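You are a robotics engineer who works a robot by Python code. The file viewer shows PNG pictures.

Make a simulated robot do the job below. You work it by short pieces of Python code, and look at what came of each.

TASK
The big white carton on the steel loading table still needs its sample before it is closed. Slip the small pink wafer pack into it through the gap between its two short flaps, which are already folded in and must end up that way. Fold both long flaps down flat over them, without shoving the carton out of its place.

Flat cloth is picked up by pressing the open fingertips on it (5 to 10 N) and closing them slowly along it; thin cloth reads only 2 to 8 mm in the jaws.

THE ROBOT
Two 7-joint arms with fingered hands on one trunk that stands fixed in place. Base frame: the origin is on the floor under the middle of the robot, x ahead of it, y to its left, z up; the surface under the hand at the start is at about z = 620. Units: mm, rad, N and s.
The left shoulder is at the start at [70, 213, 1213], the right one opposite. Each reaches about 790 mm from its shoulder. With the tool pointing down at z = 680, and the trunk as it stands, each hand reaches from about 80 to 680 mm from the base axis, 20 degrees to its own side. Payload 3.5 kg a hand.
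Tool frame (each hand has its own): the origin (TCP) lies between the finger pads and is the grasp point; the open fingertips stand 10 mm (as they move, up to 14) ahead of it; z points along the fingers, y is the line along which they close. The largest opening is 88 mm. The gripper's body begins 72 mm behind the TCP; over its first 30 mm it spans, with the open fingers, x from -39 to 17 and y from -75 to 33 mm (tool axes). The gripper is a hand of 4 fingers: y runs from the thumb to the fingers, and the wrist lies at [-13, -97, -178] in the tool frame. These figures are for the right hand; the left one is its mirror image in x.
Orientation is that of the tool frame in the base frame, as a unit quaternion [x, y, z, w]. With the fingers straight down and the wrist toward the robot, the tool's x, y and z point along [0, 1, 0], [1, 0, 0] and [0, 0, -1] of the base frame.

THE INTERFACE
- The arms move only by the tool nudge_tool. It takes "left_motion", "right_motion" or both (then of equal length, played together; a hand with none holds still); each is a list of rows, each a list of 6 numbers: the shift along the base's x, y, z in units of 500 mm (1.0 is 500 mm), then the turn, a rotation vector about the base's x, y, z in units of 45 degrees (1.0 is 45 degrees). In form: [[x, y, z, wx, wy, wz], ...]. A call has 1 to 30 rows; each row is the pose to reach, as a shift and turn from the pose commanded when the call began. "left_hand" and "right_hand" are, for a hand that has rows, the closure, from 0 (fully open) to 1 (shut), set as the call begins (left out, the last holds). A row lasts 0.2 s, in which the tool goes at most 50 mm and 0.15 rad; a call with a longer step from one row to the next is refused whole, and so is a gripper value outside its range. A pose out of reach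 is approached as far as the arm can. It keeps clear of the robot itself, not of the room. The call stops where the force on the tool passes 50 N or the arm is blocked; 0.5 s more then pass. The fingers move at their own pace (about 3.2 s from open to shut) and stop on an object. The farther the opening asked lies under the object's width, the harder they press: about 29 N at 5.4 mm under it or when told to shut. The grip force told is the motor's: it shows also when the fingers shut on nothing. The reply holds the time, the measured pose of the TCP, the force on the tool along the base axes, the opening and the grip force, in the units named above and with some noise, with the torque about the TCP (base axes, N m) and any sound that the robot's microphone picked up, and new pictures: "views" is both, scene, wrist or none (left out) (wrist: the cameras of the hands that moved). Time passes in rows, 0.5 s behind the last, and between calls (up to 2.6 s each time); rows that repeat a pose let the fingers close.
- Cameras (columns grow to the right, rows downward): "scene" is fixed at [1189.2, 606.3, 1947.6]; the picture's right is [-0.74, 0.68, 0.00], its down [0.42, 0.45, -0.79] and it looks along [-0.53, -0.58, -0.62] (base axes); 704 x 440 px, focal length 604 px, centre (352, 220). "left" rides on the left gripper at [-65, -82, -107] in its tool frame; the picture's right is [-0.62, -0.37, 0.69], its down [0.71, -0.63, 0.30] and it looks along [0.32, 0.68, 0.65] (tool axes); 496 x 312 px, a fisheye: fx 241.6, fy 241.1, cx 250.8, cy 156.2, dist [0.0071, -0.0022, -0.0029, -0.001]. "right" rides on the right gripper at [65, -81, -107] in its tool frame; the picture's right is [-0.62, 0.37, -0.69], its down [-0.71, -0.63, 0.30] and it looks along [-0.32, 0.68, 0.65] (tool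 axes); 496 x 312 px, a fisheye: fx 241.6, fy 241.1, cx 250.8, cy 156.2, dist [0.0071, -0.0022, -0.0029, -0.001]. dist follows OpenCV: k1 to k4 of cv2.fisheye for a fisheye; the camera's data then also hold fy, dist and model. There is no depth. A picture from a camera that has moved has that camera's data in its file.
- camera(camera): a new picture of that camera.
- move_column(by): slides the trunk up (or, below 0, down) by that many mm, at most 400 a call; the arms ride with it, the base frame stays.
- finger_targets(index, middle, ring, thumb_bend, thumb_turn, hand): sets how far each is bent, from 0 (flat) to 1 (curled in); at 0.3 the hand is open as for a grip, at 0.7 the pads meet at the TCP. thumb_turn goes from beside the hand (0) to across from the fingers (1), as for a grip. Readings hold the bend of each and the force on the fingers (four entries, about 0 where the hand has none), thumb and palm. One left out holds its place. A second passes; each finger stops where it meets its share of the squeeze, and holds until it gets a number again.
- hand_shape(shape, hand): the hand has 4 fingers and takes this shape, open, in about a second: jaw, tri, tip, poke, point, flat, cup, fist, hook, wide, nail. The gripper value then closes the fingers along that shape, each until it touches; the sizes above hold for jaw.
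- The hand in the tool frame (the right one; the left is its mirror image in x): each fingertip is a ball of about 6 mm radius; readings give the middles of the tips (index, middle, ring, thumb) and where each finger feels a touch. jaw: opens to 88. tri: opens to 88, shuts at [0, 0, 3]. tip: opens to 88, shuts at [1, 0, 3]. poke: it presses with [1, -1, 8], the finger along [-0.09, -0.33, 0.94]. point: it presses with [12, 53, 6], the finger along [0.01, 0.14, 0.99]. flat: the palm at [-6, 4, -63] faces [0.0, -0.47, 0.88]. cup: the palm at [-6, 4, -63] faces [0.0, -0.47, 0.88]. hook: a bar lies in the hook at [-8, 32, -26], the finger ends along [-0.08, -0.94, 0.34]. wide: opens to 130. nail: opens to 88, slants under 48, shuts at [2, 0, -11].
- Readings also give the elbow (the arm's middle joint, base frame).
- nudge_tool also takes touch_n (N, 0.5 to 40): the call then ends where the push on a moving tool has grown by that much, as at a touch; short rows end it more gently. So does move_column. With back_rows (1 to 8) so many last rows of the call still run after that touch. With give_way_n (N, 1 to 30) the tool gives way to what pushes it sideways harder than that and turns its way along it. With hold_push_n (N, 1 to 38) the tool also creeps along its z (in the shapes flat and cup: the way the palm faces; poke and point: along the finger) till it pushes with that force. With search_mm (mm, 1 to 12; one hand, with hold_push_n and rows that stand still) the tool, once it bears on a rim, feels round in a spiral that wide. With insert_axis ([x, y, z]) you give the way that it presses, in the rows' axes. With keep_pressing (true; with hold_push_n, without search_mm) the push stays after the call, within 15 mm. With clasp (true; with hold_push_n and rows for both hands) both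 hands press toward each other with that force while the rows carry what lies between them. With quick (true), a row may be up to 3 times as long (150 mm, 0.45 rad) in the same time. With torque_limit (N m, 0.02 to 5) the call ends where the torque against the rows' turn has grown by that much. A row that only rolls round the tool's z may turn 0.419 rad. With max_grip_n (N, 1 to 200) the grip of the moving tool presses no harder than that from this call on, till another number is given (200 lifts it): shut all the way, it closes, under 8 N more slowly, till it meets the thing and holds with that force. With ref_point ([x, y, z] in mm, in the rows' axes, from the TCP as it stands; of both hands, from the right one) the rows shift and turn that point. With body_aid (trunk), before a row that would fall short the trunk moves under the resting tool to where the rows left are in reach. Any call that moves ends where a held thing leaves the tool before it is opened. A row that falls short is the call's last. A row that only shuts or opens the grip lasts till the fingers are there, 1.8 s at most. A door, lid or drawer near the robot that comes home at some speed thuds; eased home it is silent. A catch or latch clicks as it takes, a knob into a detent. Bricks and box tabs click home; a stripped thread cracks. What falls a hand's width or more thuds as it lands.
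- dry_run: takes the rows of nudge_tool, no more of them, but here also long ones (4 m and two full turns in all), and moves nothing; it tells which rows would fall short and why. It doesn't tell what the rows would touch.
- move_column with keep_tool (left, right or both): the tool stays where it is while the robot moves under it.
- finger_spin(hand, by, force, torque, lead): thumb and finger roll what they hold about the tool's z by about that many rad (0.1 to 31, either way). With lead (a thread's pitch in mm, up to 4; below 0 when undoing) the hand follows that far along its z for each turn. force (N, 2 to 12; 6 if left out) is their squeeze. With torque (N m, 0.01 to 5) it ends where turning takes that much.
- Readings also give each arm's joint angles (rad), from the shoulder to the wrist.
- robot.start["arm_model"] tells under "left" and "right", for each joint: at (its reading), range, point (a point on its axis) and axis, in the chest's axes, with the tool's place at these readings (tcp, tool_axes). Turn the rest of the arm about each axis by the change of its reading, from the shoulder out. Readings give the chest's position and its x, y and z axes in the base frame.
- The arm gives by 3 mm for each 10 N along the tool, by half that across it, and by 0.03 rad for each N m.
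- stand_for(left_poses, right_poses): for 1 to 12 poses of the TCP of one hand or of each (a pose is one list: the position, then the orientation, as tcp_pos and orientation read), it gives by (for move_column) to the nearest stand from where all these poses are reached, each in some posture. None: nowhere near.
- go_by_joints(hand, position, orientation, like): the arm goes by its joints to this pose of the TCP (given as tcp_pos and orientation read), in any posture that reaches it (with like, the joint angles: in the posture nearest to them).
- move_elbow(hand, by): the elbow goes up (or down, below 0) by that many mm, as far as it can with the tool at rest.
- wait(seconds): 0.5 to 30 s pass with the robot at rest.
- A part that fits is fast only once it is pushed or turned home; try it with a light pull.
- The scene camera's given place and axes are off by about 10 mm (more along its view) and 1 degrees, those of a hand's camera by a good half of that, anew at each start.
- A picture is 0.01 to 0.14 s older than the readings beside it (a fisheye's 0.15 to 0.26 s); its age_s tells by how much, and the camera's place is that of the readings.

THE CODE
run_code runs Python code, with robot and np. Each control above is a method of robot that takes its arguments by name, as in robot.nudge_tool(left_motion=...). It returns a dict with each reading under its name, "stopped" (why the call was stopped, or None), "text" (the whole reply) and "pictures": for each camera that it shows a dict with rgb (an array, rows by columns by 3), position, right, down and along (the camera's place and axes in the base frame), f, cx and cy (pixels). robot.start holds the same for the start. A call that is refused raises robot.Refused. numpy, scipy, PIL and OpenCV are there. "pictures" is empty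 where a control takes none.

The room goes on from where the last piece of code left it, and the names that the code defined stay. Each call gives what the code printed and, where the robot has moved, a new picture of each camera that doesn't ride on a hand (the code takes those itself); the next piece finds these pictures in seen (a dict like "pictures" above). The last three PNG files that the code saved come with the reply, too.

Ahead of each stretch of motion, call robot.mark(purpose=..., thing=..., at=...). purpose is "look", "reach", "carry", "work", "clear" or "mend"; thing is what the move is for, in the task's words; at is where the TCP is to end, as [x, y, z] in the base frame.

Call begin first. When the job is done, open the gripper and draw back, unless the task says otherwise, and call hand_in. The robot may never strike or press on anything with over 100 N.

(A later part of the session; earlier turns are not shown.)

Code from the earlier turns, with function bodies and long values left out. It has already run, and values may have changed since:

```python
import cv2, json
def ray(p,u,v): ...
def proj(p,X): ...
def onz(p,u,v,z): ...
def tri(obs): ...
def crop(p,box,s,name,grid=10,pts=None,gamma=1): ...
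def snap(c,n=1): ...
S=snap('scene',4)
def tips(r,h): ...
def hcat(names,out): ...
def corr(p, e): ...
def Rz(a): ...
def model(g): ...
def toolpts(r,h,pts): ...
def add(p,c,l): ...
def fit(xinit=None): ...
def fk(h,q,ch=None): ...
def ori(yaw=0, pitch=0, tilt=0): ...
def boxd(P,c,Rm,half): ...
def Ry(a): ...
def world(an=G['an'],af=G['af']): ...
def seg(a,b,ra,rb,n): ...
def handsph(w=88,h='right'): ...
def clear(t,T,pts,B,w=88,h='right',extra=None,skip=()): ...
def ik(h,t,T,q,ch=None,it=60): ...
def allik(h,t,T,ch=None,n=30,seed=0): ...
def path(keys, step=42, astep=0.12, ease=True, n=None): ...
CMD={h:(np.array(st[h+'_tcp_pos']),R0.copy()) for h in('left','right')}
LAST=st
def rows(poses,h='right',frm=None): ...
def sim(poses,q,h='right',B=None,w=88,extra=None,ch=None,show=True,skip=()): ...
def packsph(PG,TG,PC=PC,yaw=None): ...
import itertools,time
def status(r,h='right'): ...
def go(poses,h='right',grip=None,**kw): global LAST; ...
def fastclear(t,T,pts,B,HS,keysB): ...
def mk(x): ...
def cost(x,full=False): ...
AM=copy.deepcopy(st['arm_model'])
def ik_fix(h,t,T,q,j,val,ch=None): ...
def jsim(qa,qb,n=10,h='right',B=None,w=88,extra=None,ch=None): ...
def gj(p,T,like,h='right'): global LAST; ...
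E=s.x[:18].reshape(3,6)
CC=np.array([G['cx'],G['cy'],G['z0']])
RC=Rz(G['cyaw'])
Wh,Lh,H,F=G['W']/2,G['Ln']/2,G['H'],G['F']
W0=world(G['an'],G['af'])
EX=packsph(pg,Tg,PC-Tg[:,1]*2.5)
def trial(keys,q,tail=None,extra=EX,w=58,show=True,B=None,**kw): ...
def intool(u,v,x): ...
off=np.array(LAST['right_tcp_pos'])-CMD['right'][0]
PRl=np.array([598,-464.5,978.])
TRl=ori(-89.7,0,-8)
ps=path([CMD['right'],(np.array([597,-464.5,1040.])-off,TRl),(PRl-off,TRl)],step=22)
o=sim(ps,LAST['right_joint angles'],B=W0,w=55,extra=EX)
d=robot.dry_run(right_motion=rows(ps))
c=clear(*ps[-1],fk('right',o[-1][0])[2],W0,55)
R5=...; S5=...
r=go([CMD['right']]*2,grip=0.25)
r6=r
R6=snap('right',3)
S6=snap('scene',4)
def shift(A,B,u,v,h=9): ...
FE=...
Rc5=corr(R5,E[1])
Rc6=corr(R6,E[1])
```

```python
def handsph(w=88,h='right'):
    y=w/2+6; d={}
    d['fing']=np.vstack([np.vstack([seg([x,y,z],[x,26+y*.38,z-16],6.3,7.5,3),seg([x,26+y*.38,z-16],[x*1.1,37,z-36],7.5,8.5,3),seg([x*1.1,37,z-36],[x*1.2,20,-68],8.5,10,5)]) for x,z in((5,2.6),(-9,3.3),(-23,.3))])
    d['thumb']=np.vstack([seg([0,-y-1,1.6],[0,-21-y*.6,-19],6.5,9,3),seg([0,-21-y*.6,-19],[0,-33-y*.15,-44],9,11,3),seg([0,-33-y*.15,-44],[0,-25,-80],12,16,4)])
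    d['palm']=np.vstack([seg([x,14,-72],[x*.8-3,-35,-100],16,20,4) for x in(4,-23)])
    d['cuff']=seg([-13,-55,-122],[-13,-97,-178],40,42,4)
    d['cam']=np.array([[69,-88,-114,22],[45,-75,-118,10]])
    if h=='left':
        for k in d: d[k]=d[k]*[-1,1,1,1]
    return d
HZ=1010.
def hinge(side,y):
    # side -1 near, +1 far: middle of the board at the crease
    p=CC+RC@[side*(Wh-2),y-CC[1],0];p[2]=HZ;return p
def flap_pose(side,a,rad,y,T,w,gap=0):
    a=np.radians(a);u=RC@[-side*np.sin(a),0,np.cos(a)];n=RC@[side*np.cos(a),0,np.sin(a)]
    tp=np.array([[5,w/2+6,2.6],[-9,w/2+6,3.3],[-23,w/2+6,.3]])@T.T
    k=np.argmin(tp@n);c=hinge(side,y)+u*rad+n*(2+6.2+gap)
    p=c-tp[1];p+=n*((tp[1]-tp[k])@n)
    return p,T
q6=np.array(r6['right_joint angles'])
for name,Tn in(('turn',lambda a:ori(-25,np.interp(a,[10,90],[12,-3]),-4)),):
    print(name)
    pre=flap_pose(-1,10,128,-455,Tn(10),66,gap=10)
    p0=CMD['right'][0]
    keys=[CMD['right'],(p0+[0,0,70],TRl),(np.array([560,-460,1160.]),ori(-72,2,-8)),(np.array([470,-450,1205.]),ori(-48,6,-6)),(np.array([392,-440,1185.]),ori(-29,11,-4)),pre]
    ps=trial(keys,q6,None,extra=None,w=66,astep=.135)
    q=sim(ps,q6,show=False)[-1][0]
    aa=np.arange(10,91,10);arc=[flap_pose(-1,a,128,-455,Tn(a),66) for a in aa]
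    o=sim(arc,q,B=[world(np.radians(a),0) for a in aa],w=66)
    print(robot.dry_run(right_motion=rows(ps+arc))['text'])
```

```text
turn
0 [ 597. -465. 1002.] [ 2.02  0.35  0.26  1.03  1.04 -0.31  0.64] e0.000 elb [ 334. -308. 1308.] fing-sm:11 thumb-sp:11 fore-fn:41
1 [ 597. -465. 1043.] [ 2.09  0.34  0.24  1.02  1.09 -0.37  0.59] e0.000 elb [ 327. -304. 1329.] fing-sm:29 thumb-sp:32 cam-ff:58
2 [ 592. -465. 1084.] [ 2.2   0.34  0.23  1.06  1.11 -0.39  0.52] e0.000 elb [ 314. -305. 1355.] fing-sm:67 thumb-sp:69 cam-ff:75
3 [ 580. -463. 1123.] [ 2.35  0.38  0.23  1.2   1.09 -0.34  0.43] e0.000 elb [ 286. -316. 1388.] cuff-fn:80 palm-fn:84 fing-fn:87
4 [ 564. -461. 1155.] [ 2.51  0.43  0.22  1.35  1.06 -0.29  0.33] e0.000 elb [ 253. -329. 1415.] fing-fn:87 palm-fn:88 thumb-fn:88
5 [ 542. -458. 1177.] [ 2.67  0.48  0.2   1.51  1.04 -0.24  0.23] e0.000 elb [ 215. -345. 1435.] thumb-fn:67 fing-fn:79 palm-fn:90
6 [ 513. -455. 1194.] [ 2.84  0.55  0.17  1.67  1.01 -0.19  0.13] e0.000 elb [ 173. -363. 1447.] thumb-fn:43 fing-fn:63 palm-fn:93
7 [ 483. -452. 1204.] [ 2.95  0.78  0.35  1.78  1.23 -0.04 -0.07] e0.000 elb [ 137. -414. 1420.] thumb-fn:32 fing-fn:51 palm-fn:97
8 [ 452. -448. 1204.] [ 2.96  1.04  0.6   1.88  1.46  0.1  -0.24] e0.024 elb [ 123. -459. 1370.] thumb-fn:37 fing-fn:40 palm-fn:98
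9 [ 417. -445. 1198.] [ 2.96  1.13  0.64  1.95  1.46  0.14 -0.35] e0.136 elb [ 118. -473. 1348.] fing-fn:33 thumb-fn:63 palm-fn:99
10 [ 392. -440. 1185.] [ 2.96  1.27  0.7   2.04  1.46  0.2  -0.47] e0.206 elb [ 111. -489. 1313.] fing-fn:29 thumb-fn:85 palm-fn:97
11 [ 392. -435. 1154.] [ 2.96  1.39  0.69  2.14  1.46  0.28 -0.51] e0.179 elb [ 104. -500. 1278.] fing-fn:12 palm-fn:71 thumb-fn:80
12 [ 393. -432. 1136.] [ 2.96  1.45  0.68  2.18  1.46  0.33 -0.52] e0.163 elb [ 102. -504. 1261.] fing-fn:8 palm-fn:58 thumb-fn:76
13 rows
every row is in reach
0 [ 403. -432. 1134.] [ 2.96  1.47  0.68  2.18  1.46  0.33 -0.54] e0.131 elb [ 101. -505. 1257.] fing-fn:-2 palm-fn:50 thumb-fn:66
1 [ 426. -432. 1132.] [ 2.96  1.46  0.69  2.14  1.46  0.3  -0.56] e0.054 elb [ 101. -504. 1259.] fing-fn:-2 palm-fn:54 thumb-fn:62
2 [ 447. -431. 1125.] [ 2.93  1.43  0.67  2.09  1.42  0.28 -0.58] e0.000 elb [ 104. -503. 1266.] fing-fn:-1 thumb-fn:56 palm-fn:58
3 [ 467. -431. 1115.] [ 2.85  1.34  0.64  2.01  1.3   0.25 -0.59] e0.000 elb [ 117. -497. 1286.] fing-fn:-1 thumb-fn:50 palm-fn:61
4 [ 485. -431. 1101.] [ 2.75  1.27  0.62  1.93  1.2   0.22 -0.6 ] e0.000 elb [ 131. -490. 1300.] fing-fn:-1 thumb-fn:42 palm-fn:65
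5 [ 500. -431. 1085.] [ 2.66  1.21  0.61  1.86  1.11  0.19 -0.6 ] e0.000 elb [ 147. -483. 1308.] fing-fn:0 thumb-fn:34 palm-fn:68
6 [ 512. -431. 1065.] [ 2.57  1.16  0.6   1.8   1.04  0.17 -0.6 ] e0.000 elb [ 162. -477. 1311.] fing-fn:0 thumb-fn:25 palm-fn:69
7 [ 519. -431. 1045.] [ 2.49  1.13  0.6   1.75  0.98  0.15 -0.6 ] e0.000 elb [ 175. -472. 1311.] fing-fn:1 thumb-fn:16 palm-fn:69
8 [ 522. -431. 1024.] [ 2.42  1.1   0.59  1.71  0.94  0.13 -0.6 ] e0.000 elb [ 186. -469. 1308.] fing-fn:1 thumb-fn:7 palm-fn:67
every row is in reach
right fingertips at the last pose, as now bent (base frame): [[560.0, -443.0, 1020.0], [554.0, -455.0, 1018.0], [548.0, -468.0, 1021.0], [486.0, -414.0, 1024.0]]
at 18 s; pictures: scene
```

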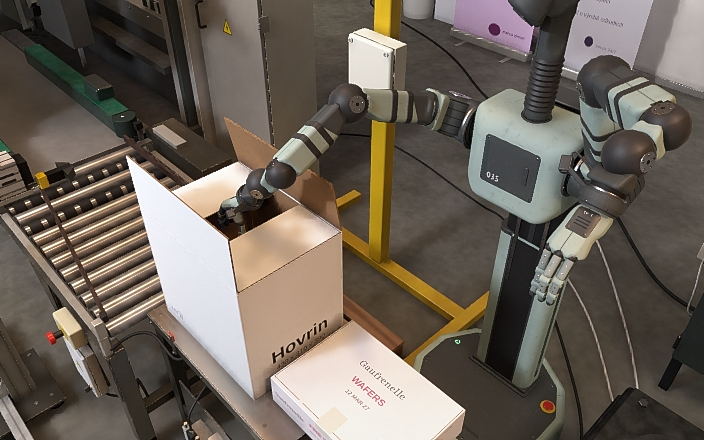

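```python
lo,hi=np.array(AM['right']['range']).T
def qs(poses,q,ch=None):
    Q=[];Ee=[]
    for p,T in poses:
        q,e=ik('right',p,T,q,ch,it=12);Q.append(q);Ee.append(e)
    return np.array(Q),np.array(Ee)
def nearplan(yaw,pitch,tilt,y=-465):
    Tn=lambda a:ori(np.interp(a,[10,90],[yaw,-20]),np.interp(a,[10,90],[pitch,-3]),np.interp(a,[10,90],[tilt,-6]))
    pre=flap_pose(-1,10,128,y,Tn(10),66,gap=10);p0=CMD['right'][0]
    f=lambda s:ori(-89.7+(yaw+89.7)*s,pitch*s,-8+(tilt+8)*s)
    tipk=lambda t,T:(np.array(t)-T@[-9,39,3],T)
    keys=[CMD['right'],(p0+[0,0,70],TRl),(np.array([570,-465,1160.]),f(.25)),(np.array([480,pre[0][1]-5,1205.]),f(.62)),(pre[0]+[0,0,50],f(.95)),pre]
    return keys,Tn
out=[];aa=np.arange(10,91,10)
for yaw,pitch,tilt in itertools.product((-60,-40,-20,0,15),(0,15,30,45),(-40,-25,-10,5)):
    keys,Tn=nearplan(yaw,pitch,tilt);ps=path(keys,astep=.135);arc=[flap_pose(-1,a,128,-465,Tn(a),66) for a in aa]
    Q,Ee=qs(ps+arc,q6);mg=np.minimum(Q-lo,hi-Q).min()
    out.append((round(mg-Ee.max(),2),round(np.abs(np.diff(Q,axis=0)).sum(),1),yaw,pitch,tilt,Q[len(ps)-1].round(2)))
for o in sorted(out,key=lambda a:-a[0])[:40]:print(*o)
```

```text
0.09 9.5 -60 30 5 [2.69 0.26 0.18 2.39 1.34 0.31 0.99]
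0.01 8.3 -60 15 5 [2.85 0.61 0.33 2.25 1.42 0.13 0.54]
0.01 16.9 0 45 5 [ 2.93  0.76 -1.23  2.32 -1.38  0.31 -1.54]
0.0 12.1 -60 45 5 [ 2.38 -0.04  0.06  2.43  1.46  0.38  1.51]
0.0 14.4 -20 30 -40 [ 2.94  2.35  1.25  2.05  1.38 -0.03 -1.31]
0.0 16.7 -20 45 -25 [ 2.88  2.56  1.22  2.27  1.13  0.16 -1.62]
0.0 14.9 0 30 -40 [ 2.88  2.11  1.16  1.64  1.43 -0.44 -1.64]
0.0 14.3 0 30 -25 [ 2.85  2.16  1.24  1.88  1.41 -0.21 -1.59]
0.0 16.3 0 45 -25 [ 2.93  2.38  1.23  1.9   1.32 -0.25 -1.83]
0.0 16.4 0 45 -10 [ 2.95  2.47  1.25  2.13  1.29  0.01 -1.84]
0.0 16.8 15 15 -40 [ 1.23  1.66  2.23  1.27  1.34 -0.96 -1.77]
0.0 14.1 15 15 -25 [ 1.75  1.75  1.86  1.55  1.28 -0.67 -1.68]
0.0 15.8 15 30 -40 [ 2.65  1.81  1.02  1.29  1.39 -0.89 -1.93]
0.0 14.7 15 30 -25 [ 2.72  1.96  1.18  1.57  1.41 -0.55 -1.87]
0.0 18.1 15 45 -40 [ 2.84  1.96  0.9   1.28  1.37 -0.94 -2.11]
0.0 17.0 15 45 -25 [ 2.9   2.16  1.12  1.56  1.39 -0.57 -2.05]
-0.0 16.0 15 45 -10 [ 2.94  0.92 -1.22  1.82 -1.45 -0.25 -1.08]
0.0 16.9 15 45 5 [ 2.94  2.43  1.25  2.07  1.31 -0.05 -2.05]
-0.01 7.4 -60 0 5 [ 2.92  0.72  0.34  2.04  1.41 -0.11  0.22]
-0.01 10.5 -60 30 -10 [2.78 0.57 0.22 2.51 1.46 0.6  1.04]
-0.01 16.4 -40 45 -40 [ 2.54  2.56  1.05  2.39  0.55  0.32 -1.51]
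-0.02 16.4 -20 45 -40 [ 2.96  0.96 -1.22  2.03 -1.45 -0.01 -0.96]
-0.02 14.3 15 30 -10 [ 2.76  2.07  1.25  1.83  1.4  -0.28 -1.83]
-0.04 13.8 -60 45 -10 [ 2.32 -0.05 -0.08  2.51  1.46  0.7   1.82]
-0.05 17.0 -20 45 -10 [ 2.89  2.56  1.17  2.44  1.13  0.48 -1.64]
-0.06 14.2 -40 30 -40 [ 2.76  2.39  1.22  2.39  1.17  0.38 -1.  ]
-0.06 13.9 -20 30 -25 [ 2.85  2.27  1.26  2.24  1.36  0.18 -1.23]
-0.06 14.0 0 30 -10 [ 2.8   2.17  1.27  2.1   1.38  0.02 -1.55]
-0.06 14.0 15 0 -40 [ 2.94  1.31  0.33  1.13  1.44 -1.06 -1.75]
-0.06 14.6 15 30 5 [ 2.79  2.15  1.28  2.06  1.38 -0.03 -1.83]
-0.07 10.6 -40 30 5 [2.93 0.84 0.22 2.51 1.46 0.7  0.45]
-0.07 14.9 -40 45 5 [ 2.3   0.01 -0.2   2.51  1.46  0.96  1.65]
-0.07 12.0 -20 15 -40 [ 2.69  2.07  1.3   1.99  1.36 -0.12 -1.02]
-0.08 11.4 -60 30 -25 [2.96 1.01 0.19 2.51 1.46 0.89 0.75]
-0.08 19.2 -60 45 -25 [ 1.8  -0.34 -0.67  2.51  1.46  1.04  2.71]
-0.08 18.8 -40 45 -25 [ 2.23  2.32  1.01  2.51  0.2   0.7  -1.57]
-0.08 12.9 0 15 -40 [ 2.51  1.88  1.3   1.61  1.36 -0.53 -1.42]
-0.08 16.0 0 45 -40 [ 2.96  1.12 -1.09  1.61 -1.45 -0.41 -0.67]
-0.09 8.7 -60 15 -10 [2.96 0.86 0.35 2.37 1.46 0.32 0.6 ]
-0.09 12.9 15 0 -25 [ 2.96  1.35  0.5   1.26  1.46 -0.74 -1.74]
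at 18 s; pictures: none, as the robot has not moved
```

```python
def nearplan(yaw,pitch,tilt,y=-465,end=(-55,0,-4)):
    Tn=lambda a:ori(np.interp(a,[10,90],[yaw,end[0]]),np.interp(a,[10,90],[pitch,end[1]]),np.interp(a,[10,90],[tilt,end[2]]))
    pre=flap_pose(-1,10,128,y,Tn(10),66,gap=10);p0=CMD['right'][0]
    f=lambda s:ori(-89.7+(yaw+89.7)*s,pitch*s,-8+(tilt+8)*s)
    keys=[CMD['right'],(p0+[0,0,70],TRl),(np.array([555,-465,1160.]),f(.35)),(np.array([470,pre[0][1],1203.]),f(.8)),(pre[0]+[-3,0,45],f(1)),pre]
    return keys,Tn
out=[]
for yaw,pitch,tilt,y in itertools.product((-85,-75,-65),(0,10,20),(-8,0,10),(-470,-505)):
    keys,Tn=nearplan(yaw,pitch,tilt,y);ps=path(keys,astep=.135);arc=[flap_pose(-1,a,128,y,Tn(a),66) for a in aa]
    Q,Ee=qs(ps+arc,q6);mg=np.minimum(Q-lo,hi-Q).min()
    out.append((round(mg-Ee.max(),2),round(np.abs(np.diff(Q,axis=0)).sum(),1),yaw,pitch,tilt,y,Q[len(ps)-1].round(2),Q.max(0).round(2)))
for o in sorted(out,key=lambda a:-a[0])[:30]:print(*o)
```

```text
0.13 5.5 -75 0 10 -505 [ 2.78  0.47  0.11  1.8   1.27 -0.32  0.28] [2.84 0.66 0.26 1.8  1.32 0.04 0.64]
0.13 5.6 -75 10 10 -505 [ 2.74  0.41  0.13  1.92  1.3  -0.17  0.47] [2.82 0.65 0.26 1.92 1.34 0.04 0.64]
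0.11 5.4 -75 0 10 -470 [ 2.77  0.43  0.2   1.86  1.31 -0.35  0.38] [2.83 0.6  0.26 1.86 1.36 0.06 0.64]
0.1 5.5 -85 0 0 -505 [ 2.8   0.54  0.16  1.82  1.32 -0.28  0.51] [2.86 0.66 0.26 1.82 1.37 0.04 0.64]
0.1 5.8 -75 20 10 -505 [ 2.66  0.33  0.14  2.01  1.34 -0.04  0.66] [2.77 0.65 0.26 2.01 1.37 0.03 0.66]
0.09 5.7 -75 10 10 -470 [ 2.72  0.36  0.22  1.97  1.33 -0.22  0.56] [2.81 0.6  0.26 1.97 1.38 0.06 0.64]
0.09 6.2 -75 20 0 -470 [2.73 0.36 0.23 2.19 1.35 0.03 0.88] [2.86 0.61 0.26 2.19 1.37 0.06 0.88]
0.09 6.1 -65 20 10 -470 [2.74 0.32 0.2  2.2  1.3  0.03 0.7 ] [2.87 0.6  0.26 2.2  1.33 0.06 0.7 ]
0.08 5.6 -85 10 0 -505 [ 2.74  0.46  0.17  1.92  1.34 -0.15  0.67] [2.83 0.66 0.26 1.92 1.38 0.04 0.67]
0.08 6.3 -85 20 -8 -505 [2.72 0.43 0.17 2.11 1.36 0.08 0.95] [2.85 0.66 0.26 2.11 1.39 0.09 0.95]
0.08 6.2 -75 20 0 -505 [2.76 0.43 0.14 2.14 1.31 0.11 0.77] [2.89 0.66 0.26 2.14 1.33 0.11 0.77]
0.07 5.5 -85 0 10 -505 [ 2.67  0.42  0.13  1.67  1.35 -0.42  0.36] [2.73 0.65 0.26 1.67 1.4  0.04 0.64]
0.07 6.1 -85 10 -8 -470 [ 2.8   0.48  0.26  2.09  1.35 -0.09  0.88] [2.9  0.62 0.27 2.09 1.4  0.07 0.88]
0.07 6.2 -65 20 10 -505 [2.76 0.39 0.1  2.15 1.26 0.11 0.59] [2.89 0.65 0.26 2.15 1.28 0.11 0.64]
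0.06 5.6 -85 0 0 -470 [ 2.79  0.5   0.24  1.88  1.35 -0.31  0.61] [2.86 0.61 0.26 1.88 1.4  0.06 0.64]
0.06 6.0 -75 20 10 -470 [ 2.64  0.27  0.22  2.05  1.38 -0.12  0.75] [2.76 0.59 0.26 2.05 1.41 0.05 0.75]
0.05 5.6 -85 10 10 -505 [ 2.63  0.36  0.15  1.77  1.37 -0.29  0.52] [2.71 0.65 0.26 1.77 1.42 0.03 0.64]
0.05 5.9 -85 20 0 -505 [ 2.65  0.37  0.17  1.99  1.38 -0.04  0.84] [2.77 0.65 0.26 1.99 1.41 0.04 0.84]
0.04 5.9 -85 10 -8 -505 [ 2.83  0.54  0.17  2.03  1.32 -0.03  0.77] [2.92 0.67 0.26 2.03 1.36 0.05 0.77]
0.04 5.8 -85 10 0 -470 [ 2.72  0.41  0.26  1.97  1.38 -0.21  0.76] [2.82 0.61 0.26 1.97 1.42 0.06 0.76]
0.04 6.4 -85 20 -8 -470 [2.69 0.36 0.26 2.15 1.4  0.01 1.06] [2.82 0.61 0.27 2.15 1.43 0.07 1.06]
0.04 5.8 -75 10 0 -470 [ 2.83  0.46  0.22  2.1   1.3  -0.09  0.68] [2.93 0.61 0.26 2.1  1.34 0.06 0.68]
0.04 5.4 -65 0 10 -470 [ 2.86  0.47  0.17  1.97  1.24 -0.26  0.28] [2.93 0.6  0.26 1.97 1.28 0.06 0.64]
0.04 5.7 -65 10 10 -470 [ 2.82  0.41  0.19  2.1   1.26 -0.1   0.47] [2.92 0.6  0.26 2.1  1.3  0.06 0.64]
0.03 5.6 -85 0 10 -470 [ 2.67  0.38  0.21  1.73  1.38 -0.45  0.44] [2.73 0.6  0.26 1.73 1.44 0.06 0.64]
0.03 5.5 -65 0 10 -505 [ 2.88  0.52  0.08  1.91  1.2  -0.23  0.17] [2.94 0.66 0.26 1.91 1.25 0.04 0.64]
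0.03 5.7 -65 10 10 -505 [ 2.85  0.47  0.09  2.05  1.22 -0.05  0.37] [2.94 0.66 0.26 2.05 1.26 0.04 0.64]
0.02 5.8 -85 0 -8 -470 [ 2.88  0.58  0.25  2.    1.33 -0.2   0.73] [2.95 0.62 0.27 2.   1.38 0.07 0.73]
0.02 5.7 -85 20 10 -505 [ 2.55  0.28  0.15  1.84  1.41 -0.19  0.69] [2.65 0.64 0.26 1.84 1.45 0.03 0.69]
0.02 5.8 -75 10 0 -505 [ 2.86  0.52  0.13  2.04  1.27 -0.04  0.56] [2.95 0.66 0.26 2.04 1.3  0.04 0.64]
at 18 s; pictures: none, as the robot has not moved
```

```python
YN=-488
keys,Tn=nearplan(-75,3,5,YN,end=(-50,-2,-3))
keys[3]=(keys[3][0]+[0,0,-3],keys[3][1])
ps=path(keys,astep=.135,step=36);o=sim(ps,q6,B=W0,w=66)
arc=[flap_pose(-1,a,128,YN,Tn(a),66) for a in aa]
o2=sim(arc,o[-1][0],B=[world(np.radians(a),0) for a in aa],w=66)
d=robot.dry_run(right_motion=rows(ps+arc));print(d['text'])
if d['text'].startswith('every') and min(a[2] for a in o)>=5:
    robot.mark(purpose='reach',thing='near long flap of the carton',at=list(map(float,ps[-1][0])))
    r=go(ps);r7=r
    R7=snap('right',2);S7=snap('scene',3)
    for n,uv in FE.items():print(n,shift(S,S7,*uv),end='; ')
    crop(corr(R7,E[1]),(0,0,496,312),2,'a.png',grid=0,gamma=.8)
```

```text
0 [ 597. -465.  998.] [ 2.01  0.35  0.26  1.03  1.04 -0.31  0.65] e0.000 elb [ 335. -308. 1306.] thumb-sp:9 fing-sm:10 fore-fn:38
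1 [ 597. -465. 1031.] [ 2.07  0.34  0.25  1.03  1.07 -0.35  0.6 ] e0.000 elb [ 329. -305. 1323.] fing-sm:20 thumb-sp:23 cam-ff:58
2 [ 596. -465. 1064.] [ 2.13  0.33  0.23  1.01  1.11 -0.4   0.55] e0.000 elb [ 323. -301. 1339.] fing-sm:48 thumb-sp:51 cam-ff:62
3 [ 588. -465. 1097.] [ 2.21  0.32  0.21  1.03  1.14 -0.44  0.49] e0.000 elb [ 314. -299. 1357.] cuff-fn:80 fing-sm:80 cam-ff:81
4 [ 576. -465. 1128.] [ 2.29  0.31  0.19  1.07  1.17 -0.47  0.42] e0.000 elb [ 302. -298. 1377.] fing-fn:85 palm-fn:85 cuff-fn:89
5 [ 558. -465. 1156.] [ 2.38  0.31  0.17  1.13  1.2  -0.49  0.35] e0.000 elb [ 286. -298. 1398.] fing-fn:78 palm-fn:87 thumb-fn:93
6 [ 534. -461. 1178.] [ 2.49  0.32  0.17  1.24  1.24 -0.48  0.3 ] e0.000 elb [ 263. -301. 1420.] fing-fn:59 thumb-fn:71 palm-fn:89
7 [ 505. -454. 1192.] [ 2.61  0.33  0.17  1.39  1.27 -0.45  0.28] e0.000 elb [ 237. -305. 1440.] fing-fn:42 thumb-fn:48 palm-fn:93
8 [ 473. -449. 1200.] [ 2.72  0.36  0.18  1.55  1.3  -0.42  0.28] e0.000 elb [ 209. -312. 1455.] thumb-fn:32 fing-fn:35 palm-fn:96
9 [ 440. -449. 1197.] [ 2.83  0.4   0.17  1.72  1.32 -0.37  0.29] e0.000 elb [ 182. -324. 1464.] fing-fn:29 thumb-fn:30 palm-fn:92
10 [ 413. -449. 1183.] [ 2.9   0.45  0.16  1.87  1.32 -0.32  0.34] e0.000 elb [ 162. -337. 1466.] fing-fn:23 thumb-fn:43 palm-fn:81
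11 [ 414. -449. 1157.] [ 2.86  0.48  0.17  1.91  1.3  -0.26  0.4 ] e0.000 elb [ 172. -345. 1458.] fing-fn:12 thumb-fn:36 palm-fn:55
12 [ 416. -449. 1142.] [ 2.83  0.49  0.17  1.93  1.28 -0.23  0.44] e0.000 elb [ 179. -348. 1453.] fing-fn:8 thumb-fn:31 palm-fn:40
0 [ 426. -449. 1140.] [ 2.79  0.48  0.17  1.89  1.27 -0.23  0.43] e0.001 elb [ 188. -345. 1451.] fing-fn:-2 thumb-fn:22 palm-fn:36
1 [ 447. -449. 1138.] [ 2.76  0.49  0.18  1.83  1.23 -0.22  0.37] e0.000 elb [ 195. -346. 1446.] fing-fn:-2 thumb-fn:24 palm-fn:42
2 [ 468. -449. 1132.] [ 2.72  0.5   0.19  1.77  1.17 -0.2   0.32] e0.000 elb [ 204. -349. 1440.] fing-fn:-1 thumb-fn:26 palm-fn:48
3 [ 487. -449. 1122.] [ 2.67  0.51  0.19  1.73  1.12 -0.18  0.28] e0.000 elb [ 213. -352. 1432.] fing-fn:-1 thumb-fn:27 palm-fn:53
4 [ 504. -450. 1107.] [ 2.62  0.53  0.2   1.69  1.05 -0.15  0.24] e0.000 elb [ 222. -357. 1422.] fing-fn:-1 thumb-fn:25 palm-fn:58
5 [ 518. -450. 1089.] [ 2.58  0.56  0.2   1.66  0.99 -0.11  0.2 ] e0.000 elb [ 230. -364. 1412.] fing-fn:0 thumb-fn:23 palm-fn:62
6 [ 528. -451. 1068.] [ 2.53  0.59  0.2   1.64  0.92 -0.07  0.16] e0.000 elb [ 236. -372. 1400.] fing-fn:0 thumb-fn:18 palm-fn:66
7 [ 534. -452. 1046.] [ 2.49  0.63  0.19  1.64  0.84 -0.03  0.12] e0.000 elb [ 240. -381. 1388.] fing-fn:1 thumb-fn:12 palm-fn:68
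8 [ 536. -453. 1023.] [2.45 0.67 0.18 1.65 0.77 0.01 0.07] e0.000 elb [ 241. -392. 1376.] fing-fn:1 thumb-fn:6 palm-fn:67
every row is in reach
right fingertips at the last pose, as now bent (base frame): [[565.0, -479.0, 1019.0], [554.0, -488.0, 1017.0], [543.0, -497.0, 1021.0], [510.0, -422.0, 1023.0]]
t 20.6 stopped None
  tcp_pos [416.9, -448.2, 1140.4]
  wrist_force [-0.5, 0.9, 0.5]
  wrist_torque [-0.01, -0.01, 0.02]
  grip_width 66.3
  grasp_force 0.0
  finger forces [0.1, 0.0, 0.0, 0.0, 0.0, 0.0]
  joint angles [2.847, 0.417, 0.087, 1.962, 1.178, -0.262, 0.476]
  elbow [174.3, -328.5, 1463.0]
  chest [4.3, -0.5, 1211.7] {"right joints allow a turn about the tool's z of": [3.491, -0.524]}
  err [ 0.8  1.1 -1.6] [0.001 0.001 0.002]
H [0.07 0.23]; n [0.   0.01]; fbp [-0.03 -0.04]; logo [-0.01 -0.04]; ftm [0.01 0.01]; ntm [0.02 0.01]; fhp [-0.01 -0.03]; nhp [-0.02 -0.  ]; box [-0.02 -0.  ];
at 21 s; pictures: scene, a.png
```

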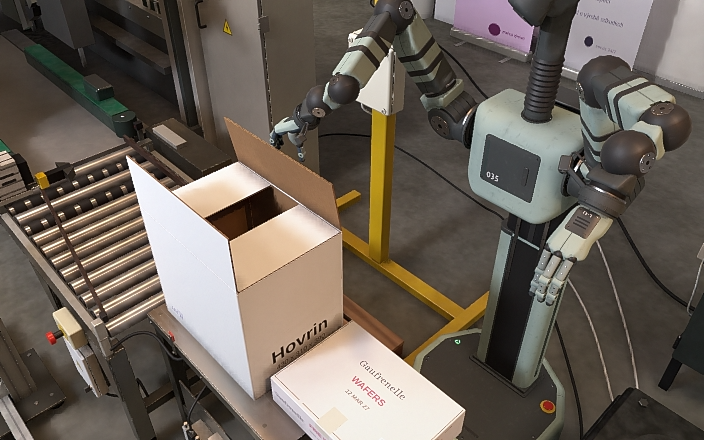

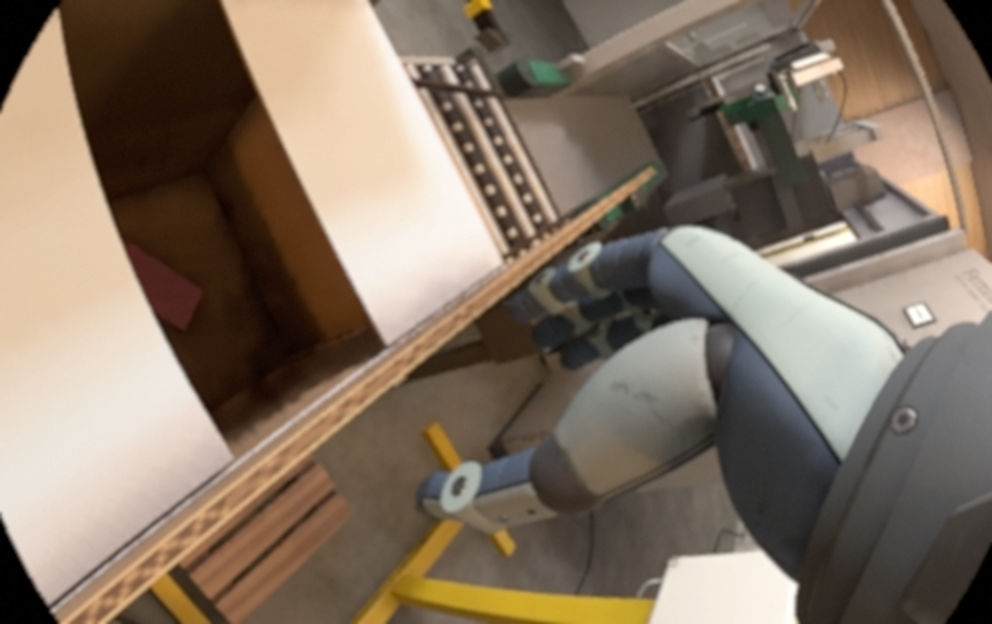

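```python
robot.mark(purpose='work',thing='near long flap of the carton',at=list(map(float,arc[-1][0])))
ps=[flap_pose(-1,a,128,YN,Tn(a),66) for a in(9,13,17,20)]
r=go(ps);r8=r;print(r.get('right_touch'))
S8=snap('scene',3)
for n,uv in FE.items():print(n,shift(S,S8,*uv),end='; ')
crop(corr(S8,E[0]),(110,90,370,310),5,'a.png')
```

```text
t 21.8 stopped None
  tcp_pos [447.3, -447.5, 1137.7]
  wrist_force [-0.7, -0.9, -0.3]
  wrist_torque [-0.02, 0.02, -0.03]
  grip_width 66.3
  grasp_force 0.1
  finger forces [0.4, 0.0, 0.0, 0.0, 0.1, 0.0]
  joint angles [2.779, 0.408, 0.099, 1.854, 1.129, -0.267, 0.41]
  elbow [193.1, -326.3, 1454.3]
  chest [4.4, -0.4, 1211.7] {"right joints allow a turn about the tool's z of": [3.491, -4.887]}
  err [ 0.3  1.6 -0.8] [ 0.001  0.008 -0.002]
[[9.4, 41.7, 8.6], None, None, None]
H [0.07 0.24]; n [0.   0.03]; fbp [0.02 0.02]; logo [-0.    0.02]; ftm [ 0. -0.]; ntm [ 4.29 15.16]; fhp [-0.   -0.02]; nhp [-0.34  0.07]; box [-0.    0.01];
at 22 s; pictures: scene, a.png
```

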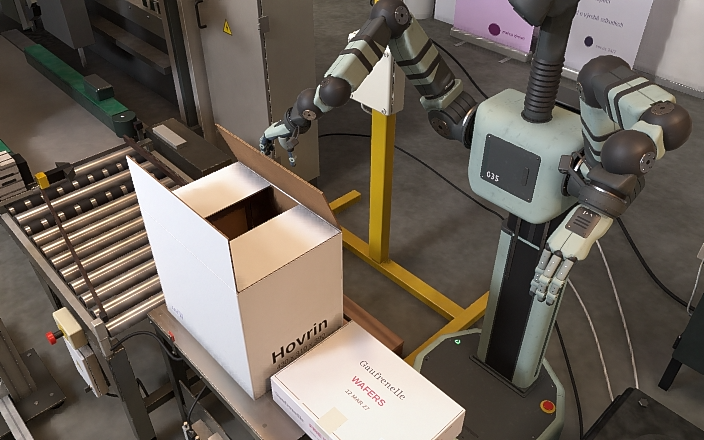

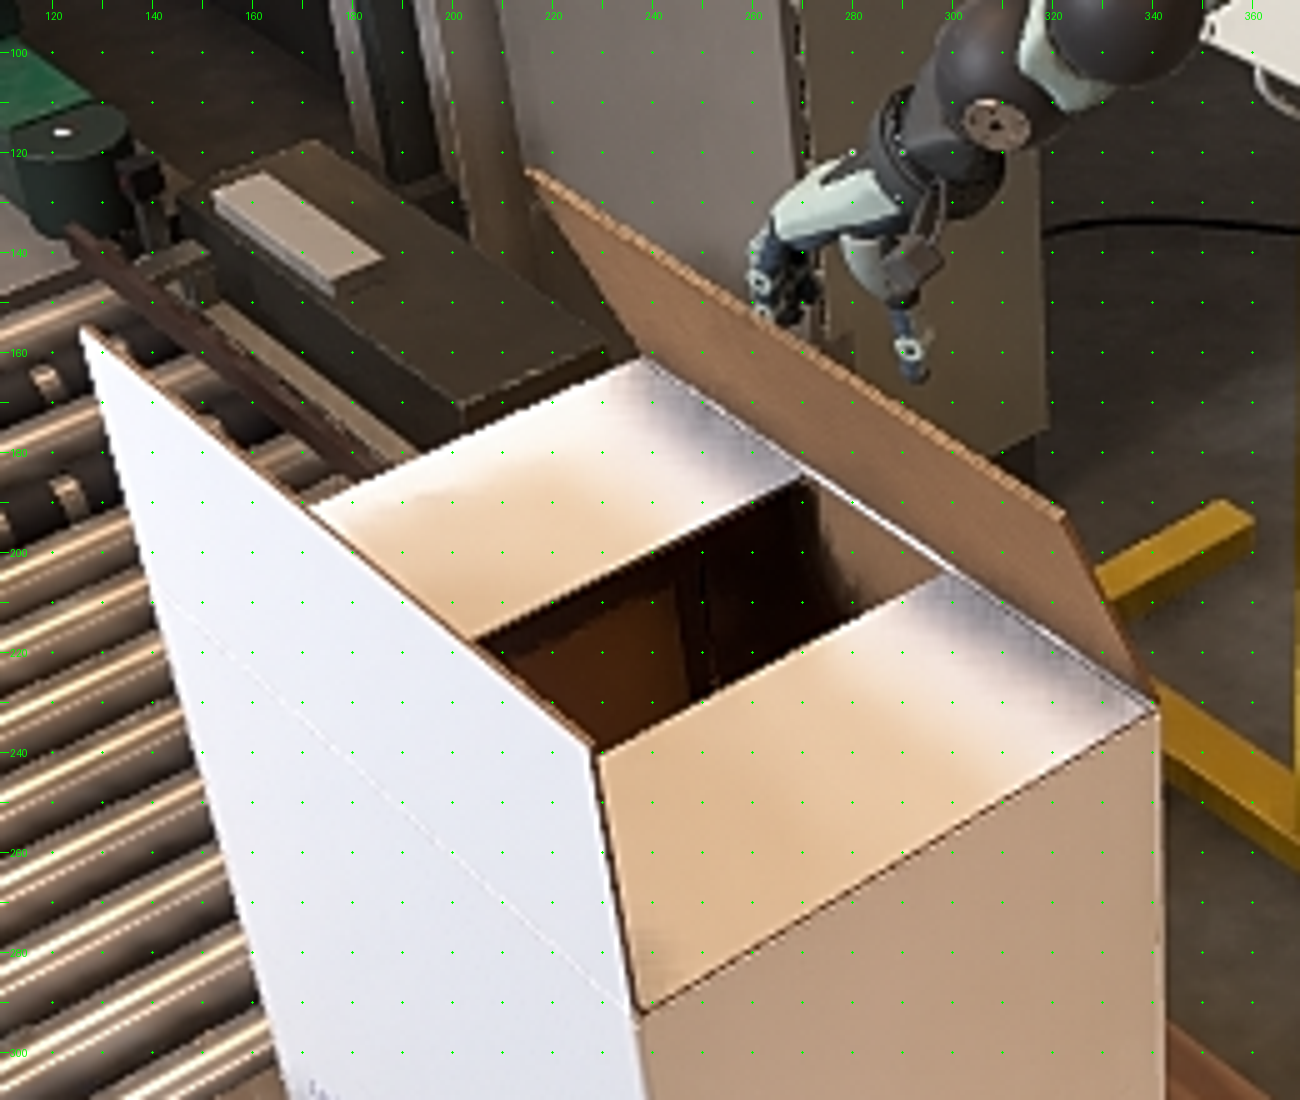

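```python
def flapang(Sx,side,end,u,v):
    Sc=corr(Sx,E[0]);best=None
    for a in np.arange(-20,110,.1):
        X=CC+RC@[side*Wh-side*F*np.sin(np.radians(a)),end*Lh,H+F*np.cos(np.radians(a))];e=np.linalg.norm(proj(Sc,X)-[u,v])
        if best is None or e<best[1]:best=(round(a,1),round(e,2))
    return best
print(flapang(S8,-1,-1,214.6,124),flapang(S8,-1,1,322,192.3))
ps=[flap_pose(-1,a,128,YN,Tn(a),66) for a in(24,31,38,45,52,59,66,72,77,81,83)]
r=go(ps);r9=r;print(r.get('right_touch'));print(tips(r,'right'))
S9=snap('scene',3);R9=snap('right',2)
for n,uv in FE.items():print(n,shift(S,S9,*uv),end='; ')
crop(corr(S9,E[0]),(110,90,370,310),5,'a.png')
crop(corr(R9,E[1]),(0,0,496,312),3,'b.png',grid=20,gamma=.9)
```

```text
(np.float64(21.9), np.float64(0.55)) (np.float64(21.4), np.float64(0.19))
t 24.3 stopped None
  tcp_pos [535.5, -451.5, 1038.2]
  wrist_force [-0.2, 0.1, 0.1]
  wrist_torque [-0.02, -0.01, 0.04]
  grip_width 66.4
  grasp_force 0.1
  finger forces [0.0, 0.2, 0.0, 0.1, 0.1, 0.0]
  joint angles [2.499, 0.572, 0.093, 1.669, 0.735, -0.04, 0.162]
  elbow [241.1, -369.9, 1397.3]
  chest [4.5, -0.7, 1211.7] {"right joints allow a turn about the tool's z of": [1.222, -2.443]}
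  err [ 0.1  0.6 -0.4] [-0.006 -0.003 -0.001]
None
[[ 562.819 -478.966 1034.892]
 [ 552.281 -487.334 1033.466]
 [ 541.062 -496.714 1036.091]
 [ 510.749 -420.033 1037.01 ]]
H [0.07 0.23]; n [0.   0.02]; fbp [-0.01 -0.01]; logo [ 0.   -0.01]; ftm [-0.    0.01]; ntm [10.71 11.98]; fhp [-0.01 -0.02]; nhp [ 0.79 -2.42]; box [-0.  0.];
at 24 s; pictures: scene, a.png, b.png
```

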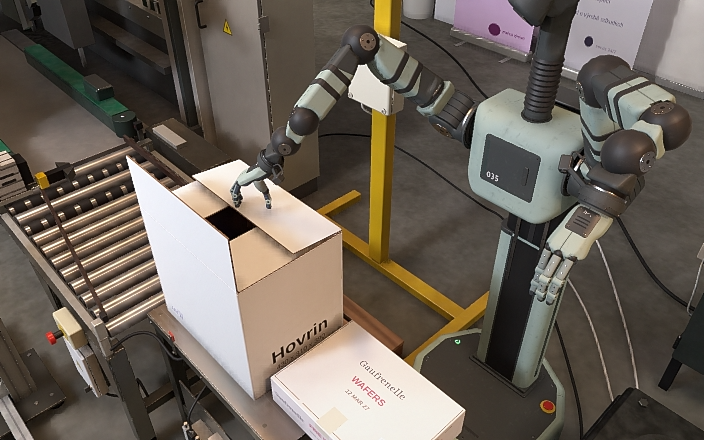

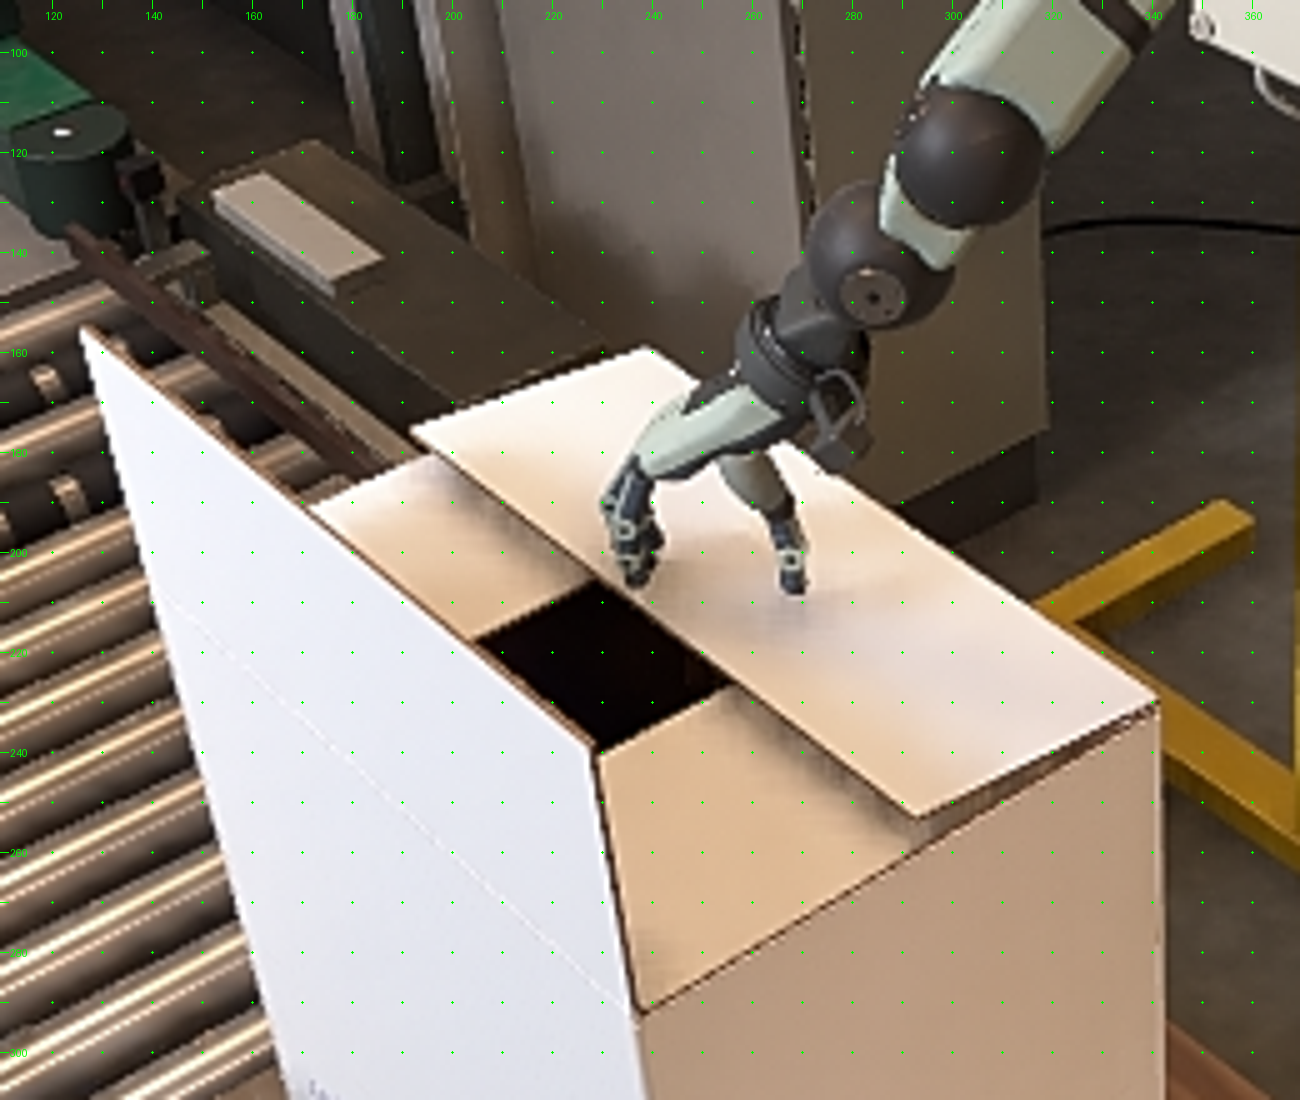

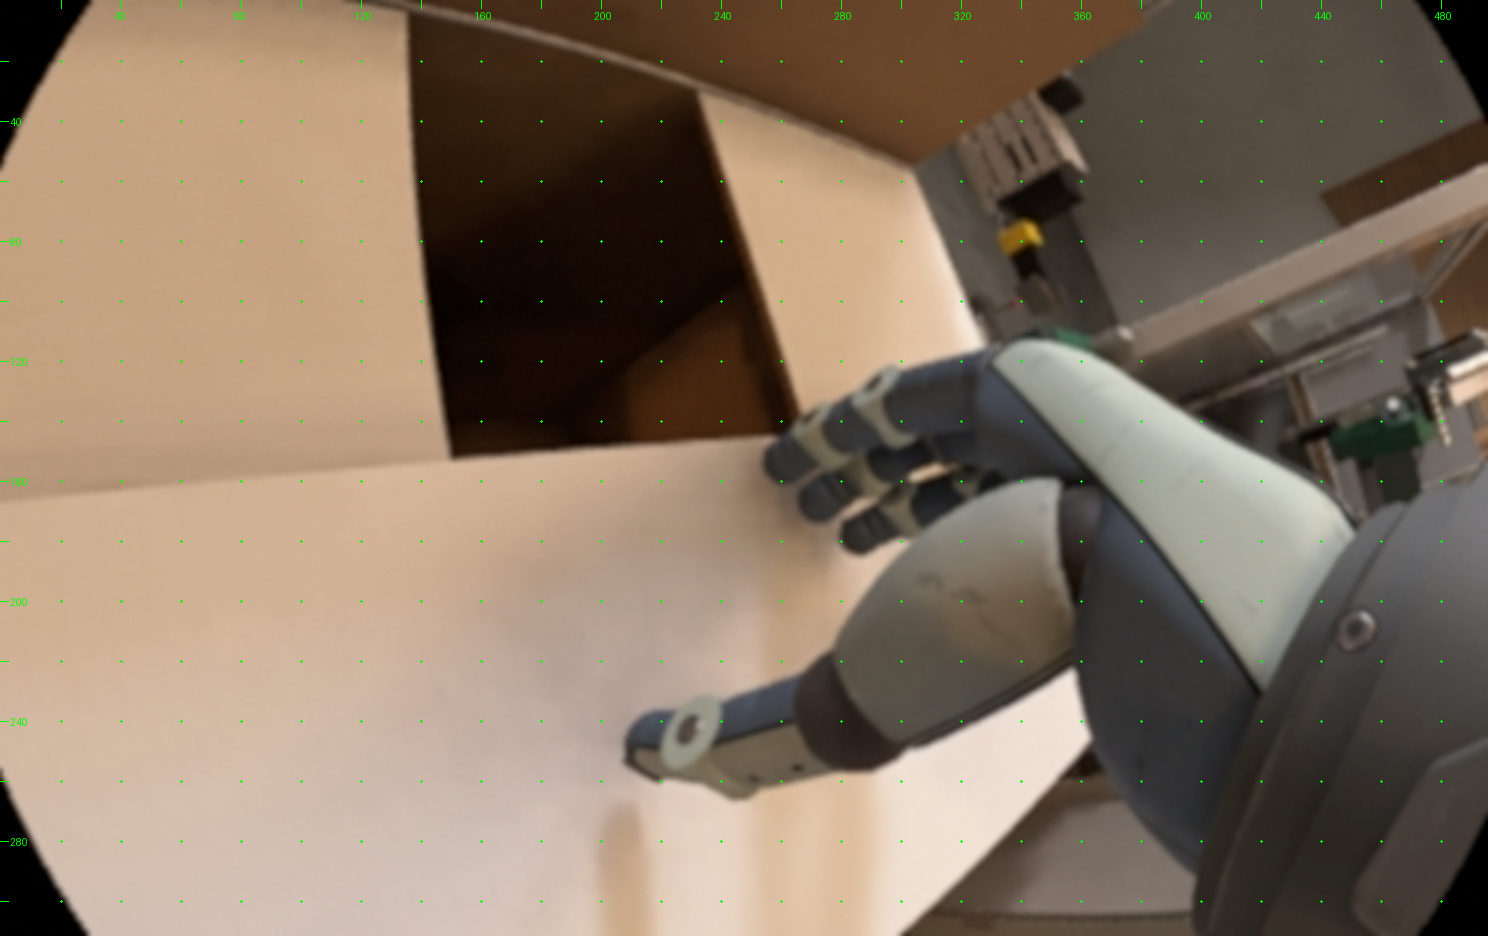

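```python
Sc=corr(S9,E[0])
def ony(p,u,v,y):
    o,d=ray(p,u,v);return o+d*(y-o[1])/d[1]
print(ony(Sc,293,252.3,-250),ony(Sc,293.5,259.3,-250),ony(Sc,341,229.5,-251.4))
ps=[flap_pose(-1,a,128,YN,Tn(a),66) for a in(85,87,88.5,89.8)]
r=go(ps,touch_n=2.0);r10=r;print(r.get('right_touch'));print(tips(r,'right'))
S10=snap('scene',3);R10=snap('right',2)
for n,uv in FE.items():print(n,shift(S,S10,*uv),end='; ')
crop(corr(S10,E[0]),(160,140,360,310),7,'a.png')
crop(corr(R10,E[1]),(0,0,496,312),3,'b.png',grid=20,gamma=.9)
```

```text
[ 571.43  -250.    1029.855] [ 571.603 -250.    1008.41 ] [ 422.128 -251.4   1012.573]
t 25.8 stopped stopped in row 4 (right hand): the force on the tool changed by as much as was asked; the commanded pose now lies on the row's line, as far along as the tool got
  tcp_pos [535.4, -452.9, 1025.9]
  wrist_force [0.0, -0.1, 0.7]
  wrist_torque [-0.07, 0.01, 0.04]
  grip_width 66.3
  grasp_force 0.2
  finger forces [0.1, 0.9, 0.0, 0.0, 0.1, 0.0]
  joint angles [2.487, 0.6, 0.084, 1.677, 0.691, -0.016, 0.133]
  elbow [239.6, -379.0, 1391.2]
  chest [4.4, -0.7, 1211.7] {"right joints allow a turn about the tool's z of": [1.222, -2.443], 'stopped in row 4 (right hand)': "the force on the tool changed by as much as was asked; the commanded pose now lies on the row's line, as far along as the tool got"}
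  err [-0.6 -0.1  2.1] [ 0.001 -0.003 -0.007]
[None, [-12.9, 40.8, 9.5], None, None]
[[ 563.59  -479.415 1022.172]
 [ 552.785 -487.667 1021.547]
 [ 542.403 -497.864 1022.918]
 [ 509.668 -422.215 1025.222]]
H [0.07 0.23]; n [0.   0.01]; fbp [-0.03 -0.05]; logo [ 0.01 -0.04]; ftm [0.   0.01]; ntm [11.66 12.63]; fhp [-0.01 -0.03]; nhp [ 1.11 -1.94]; box [-0.02 -0.01];
at 26 s; pictures: scene, a.png, b.png
```

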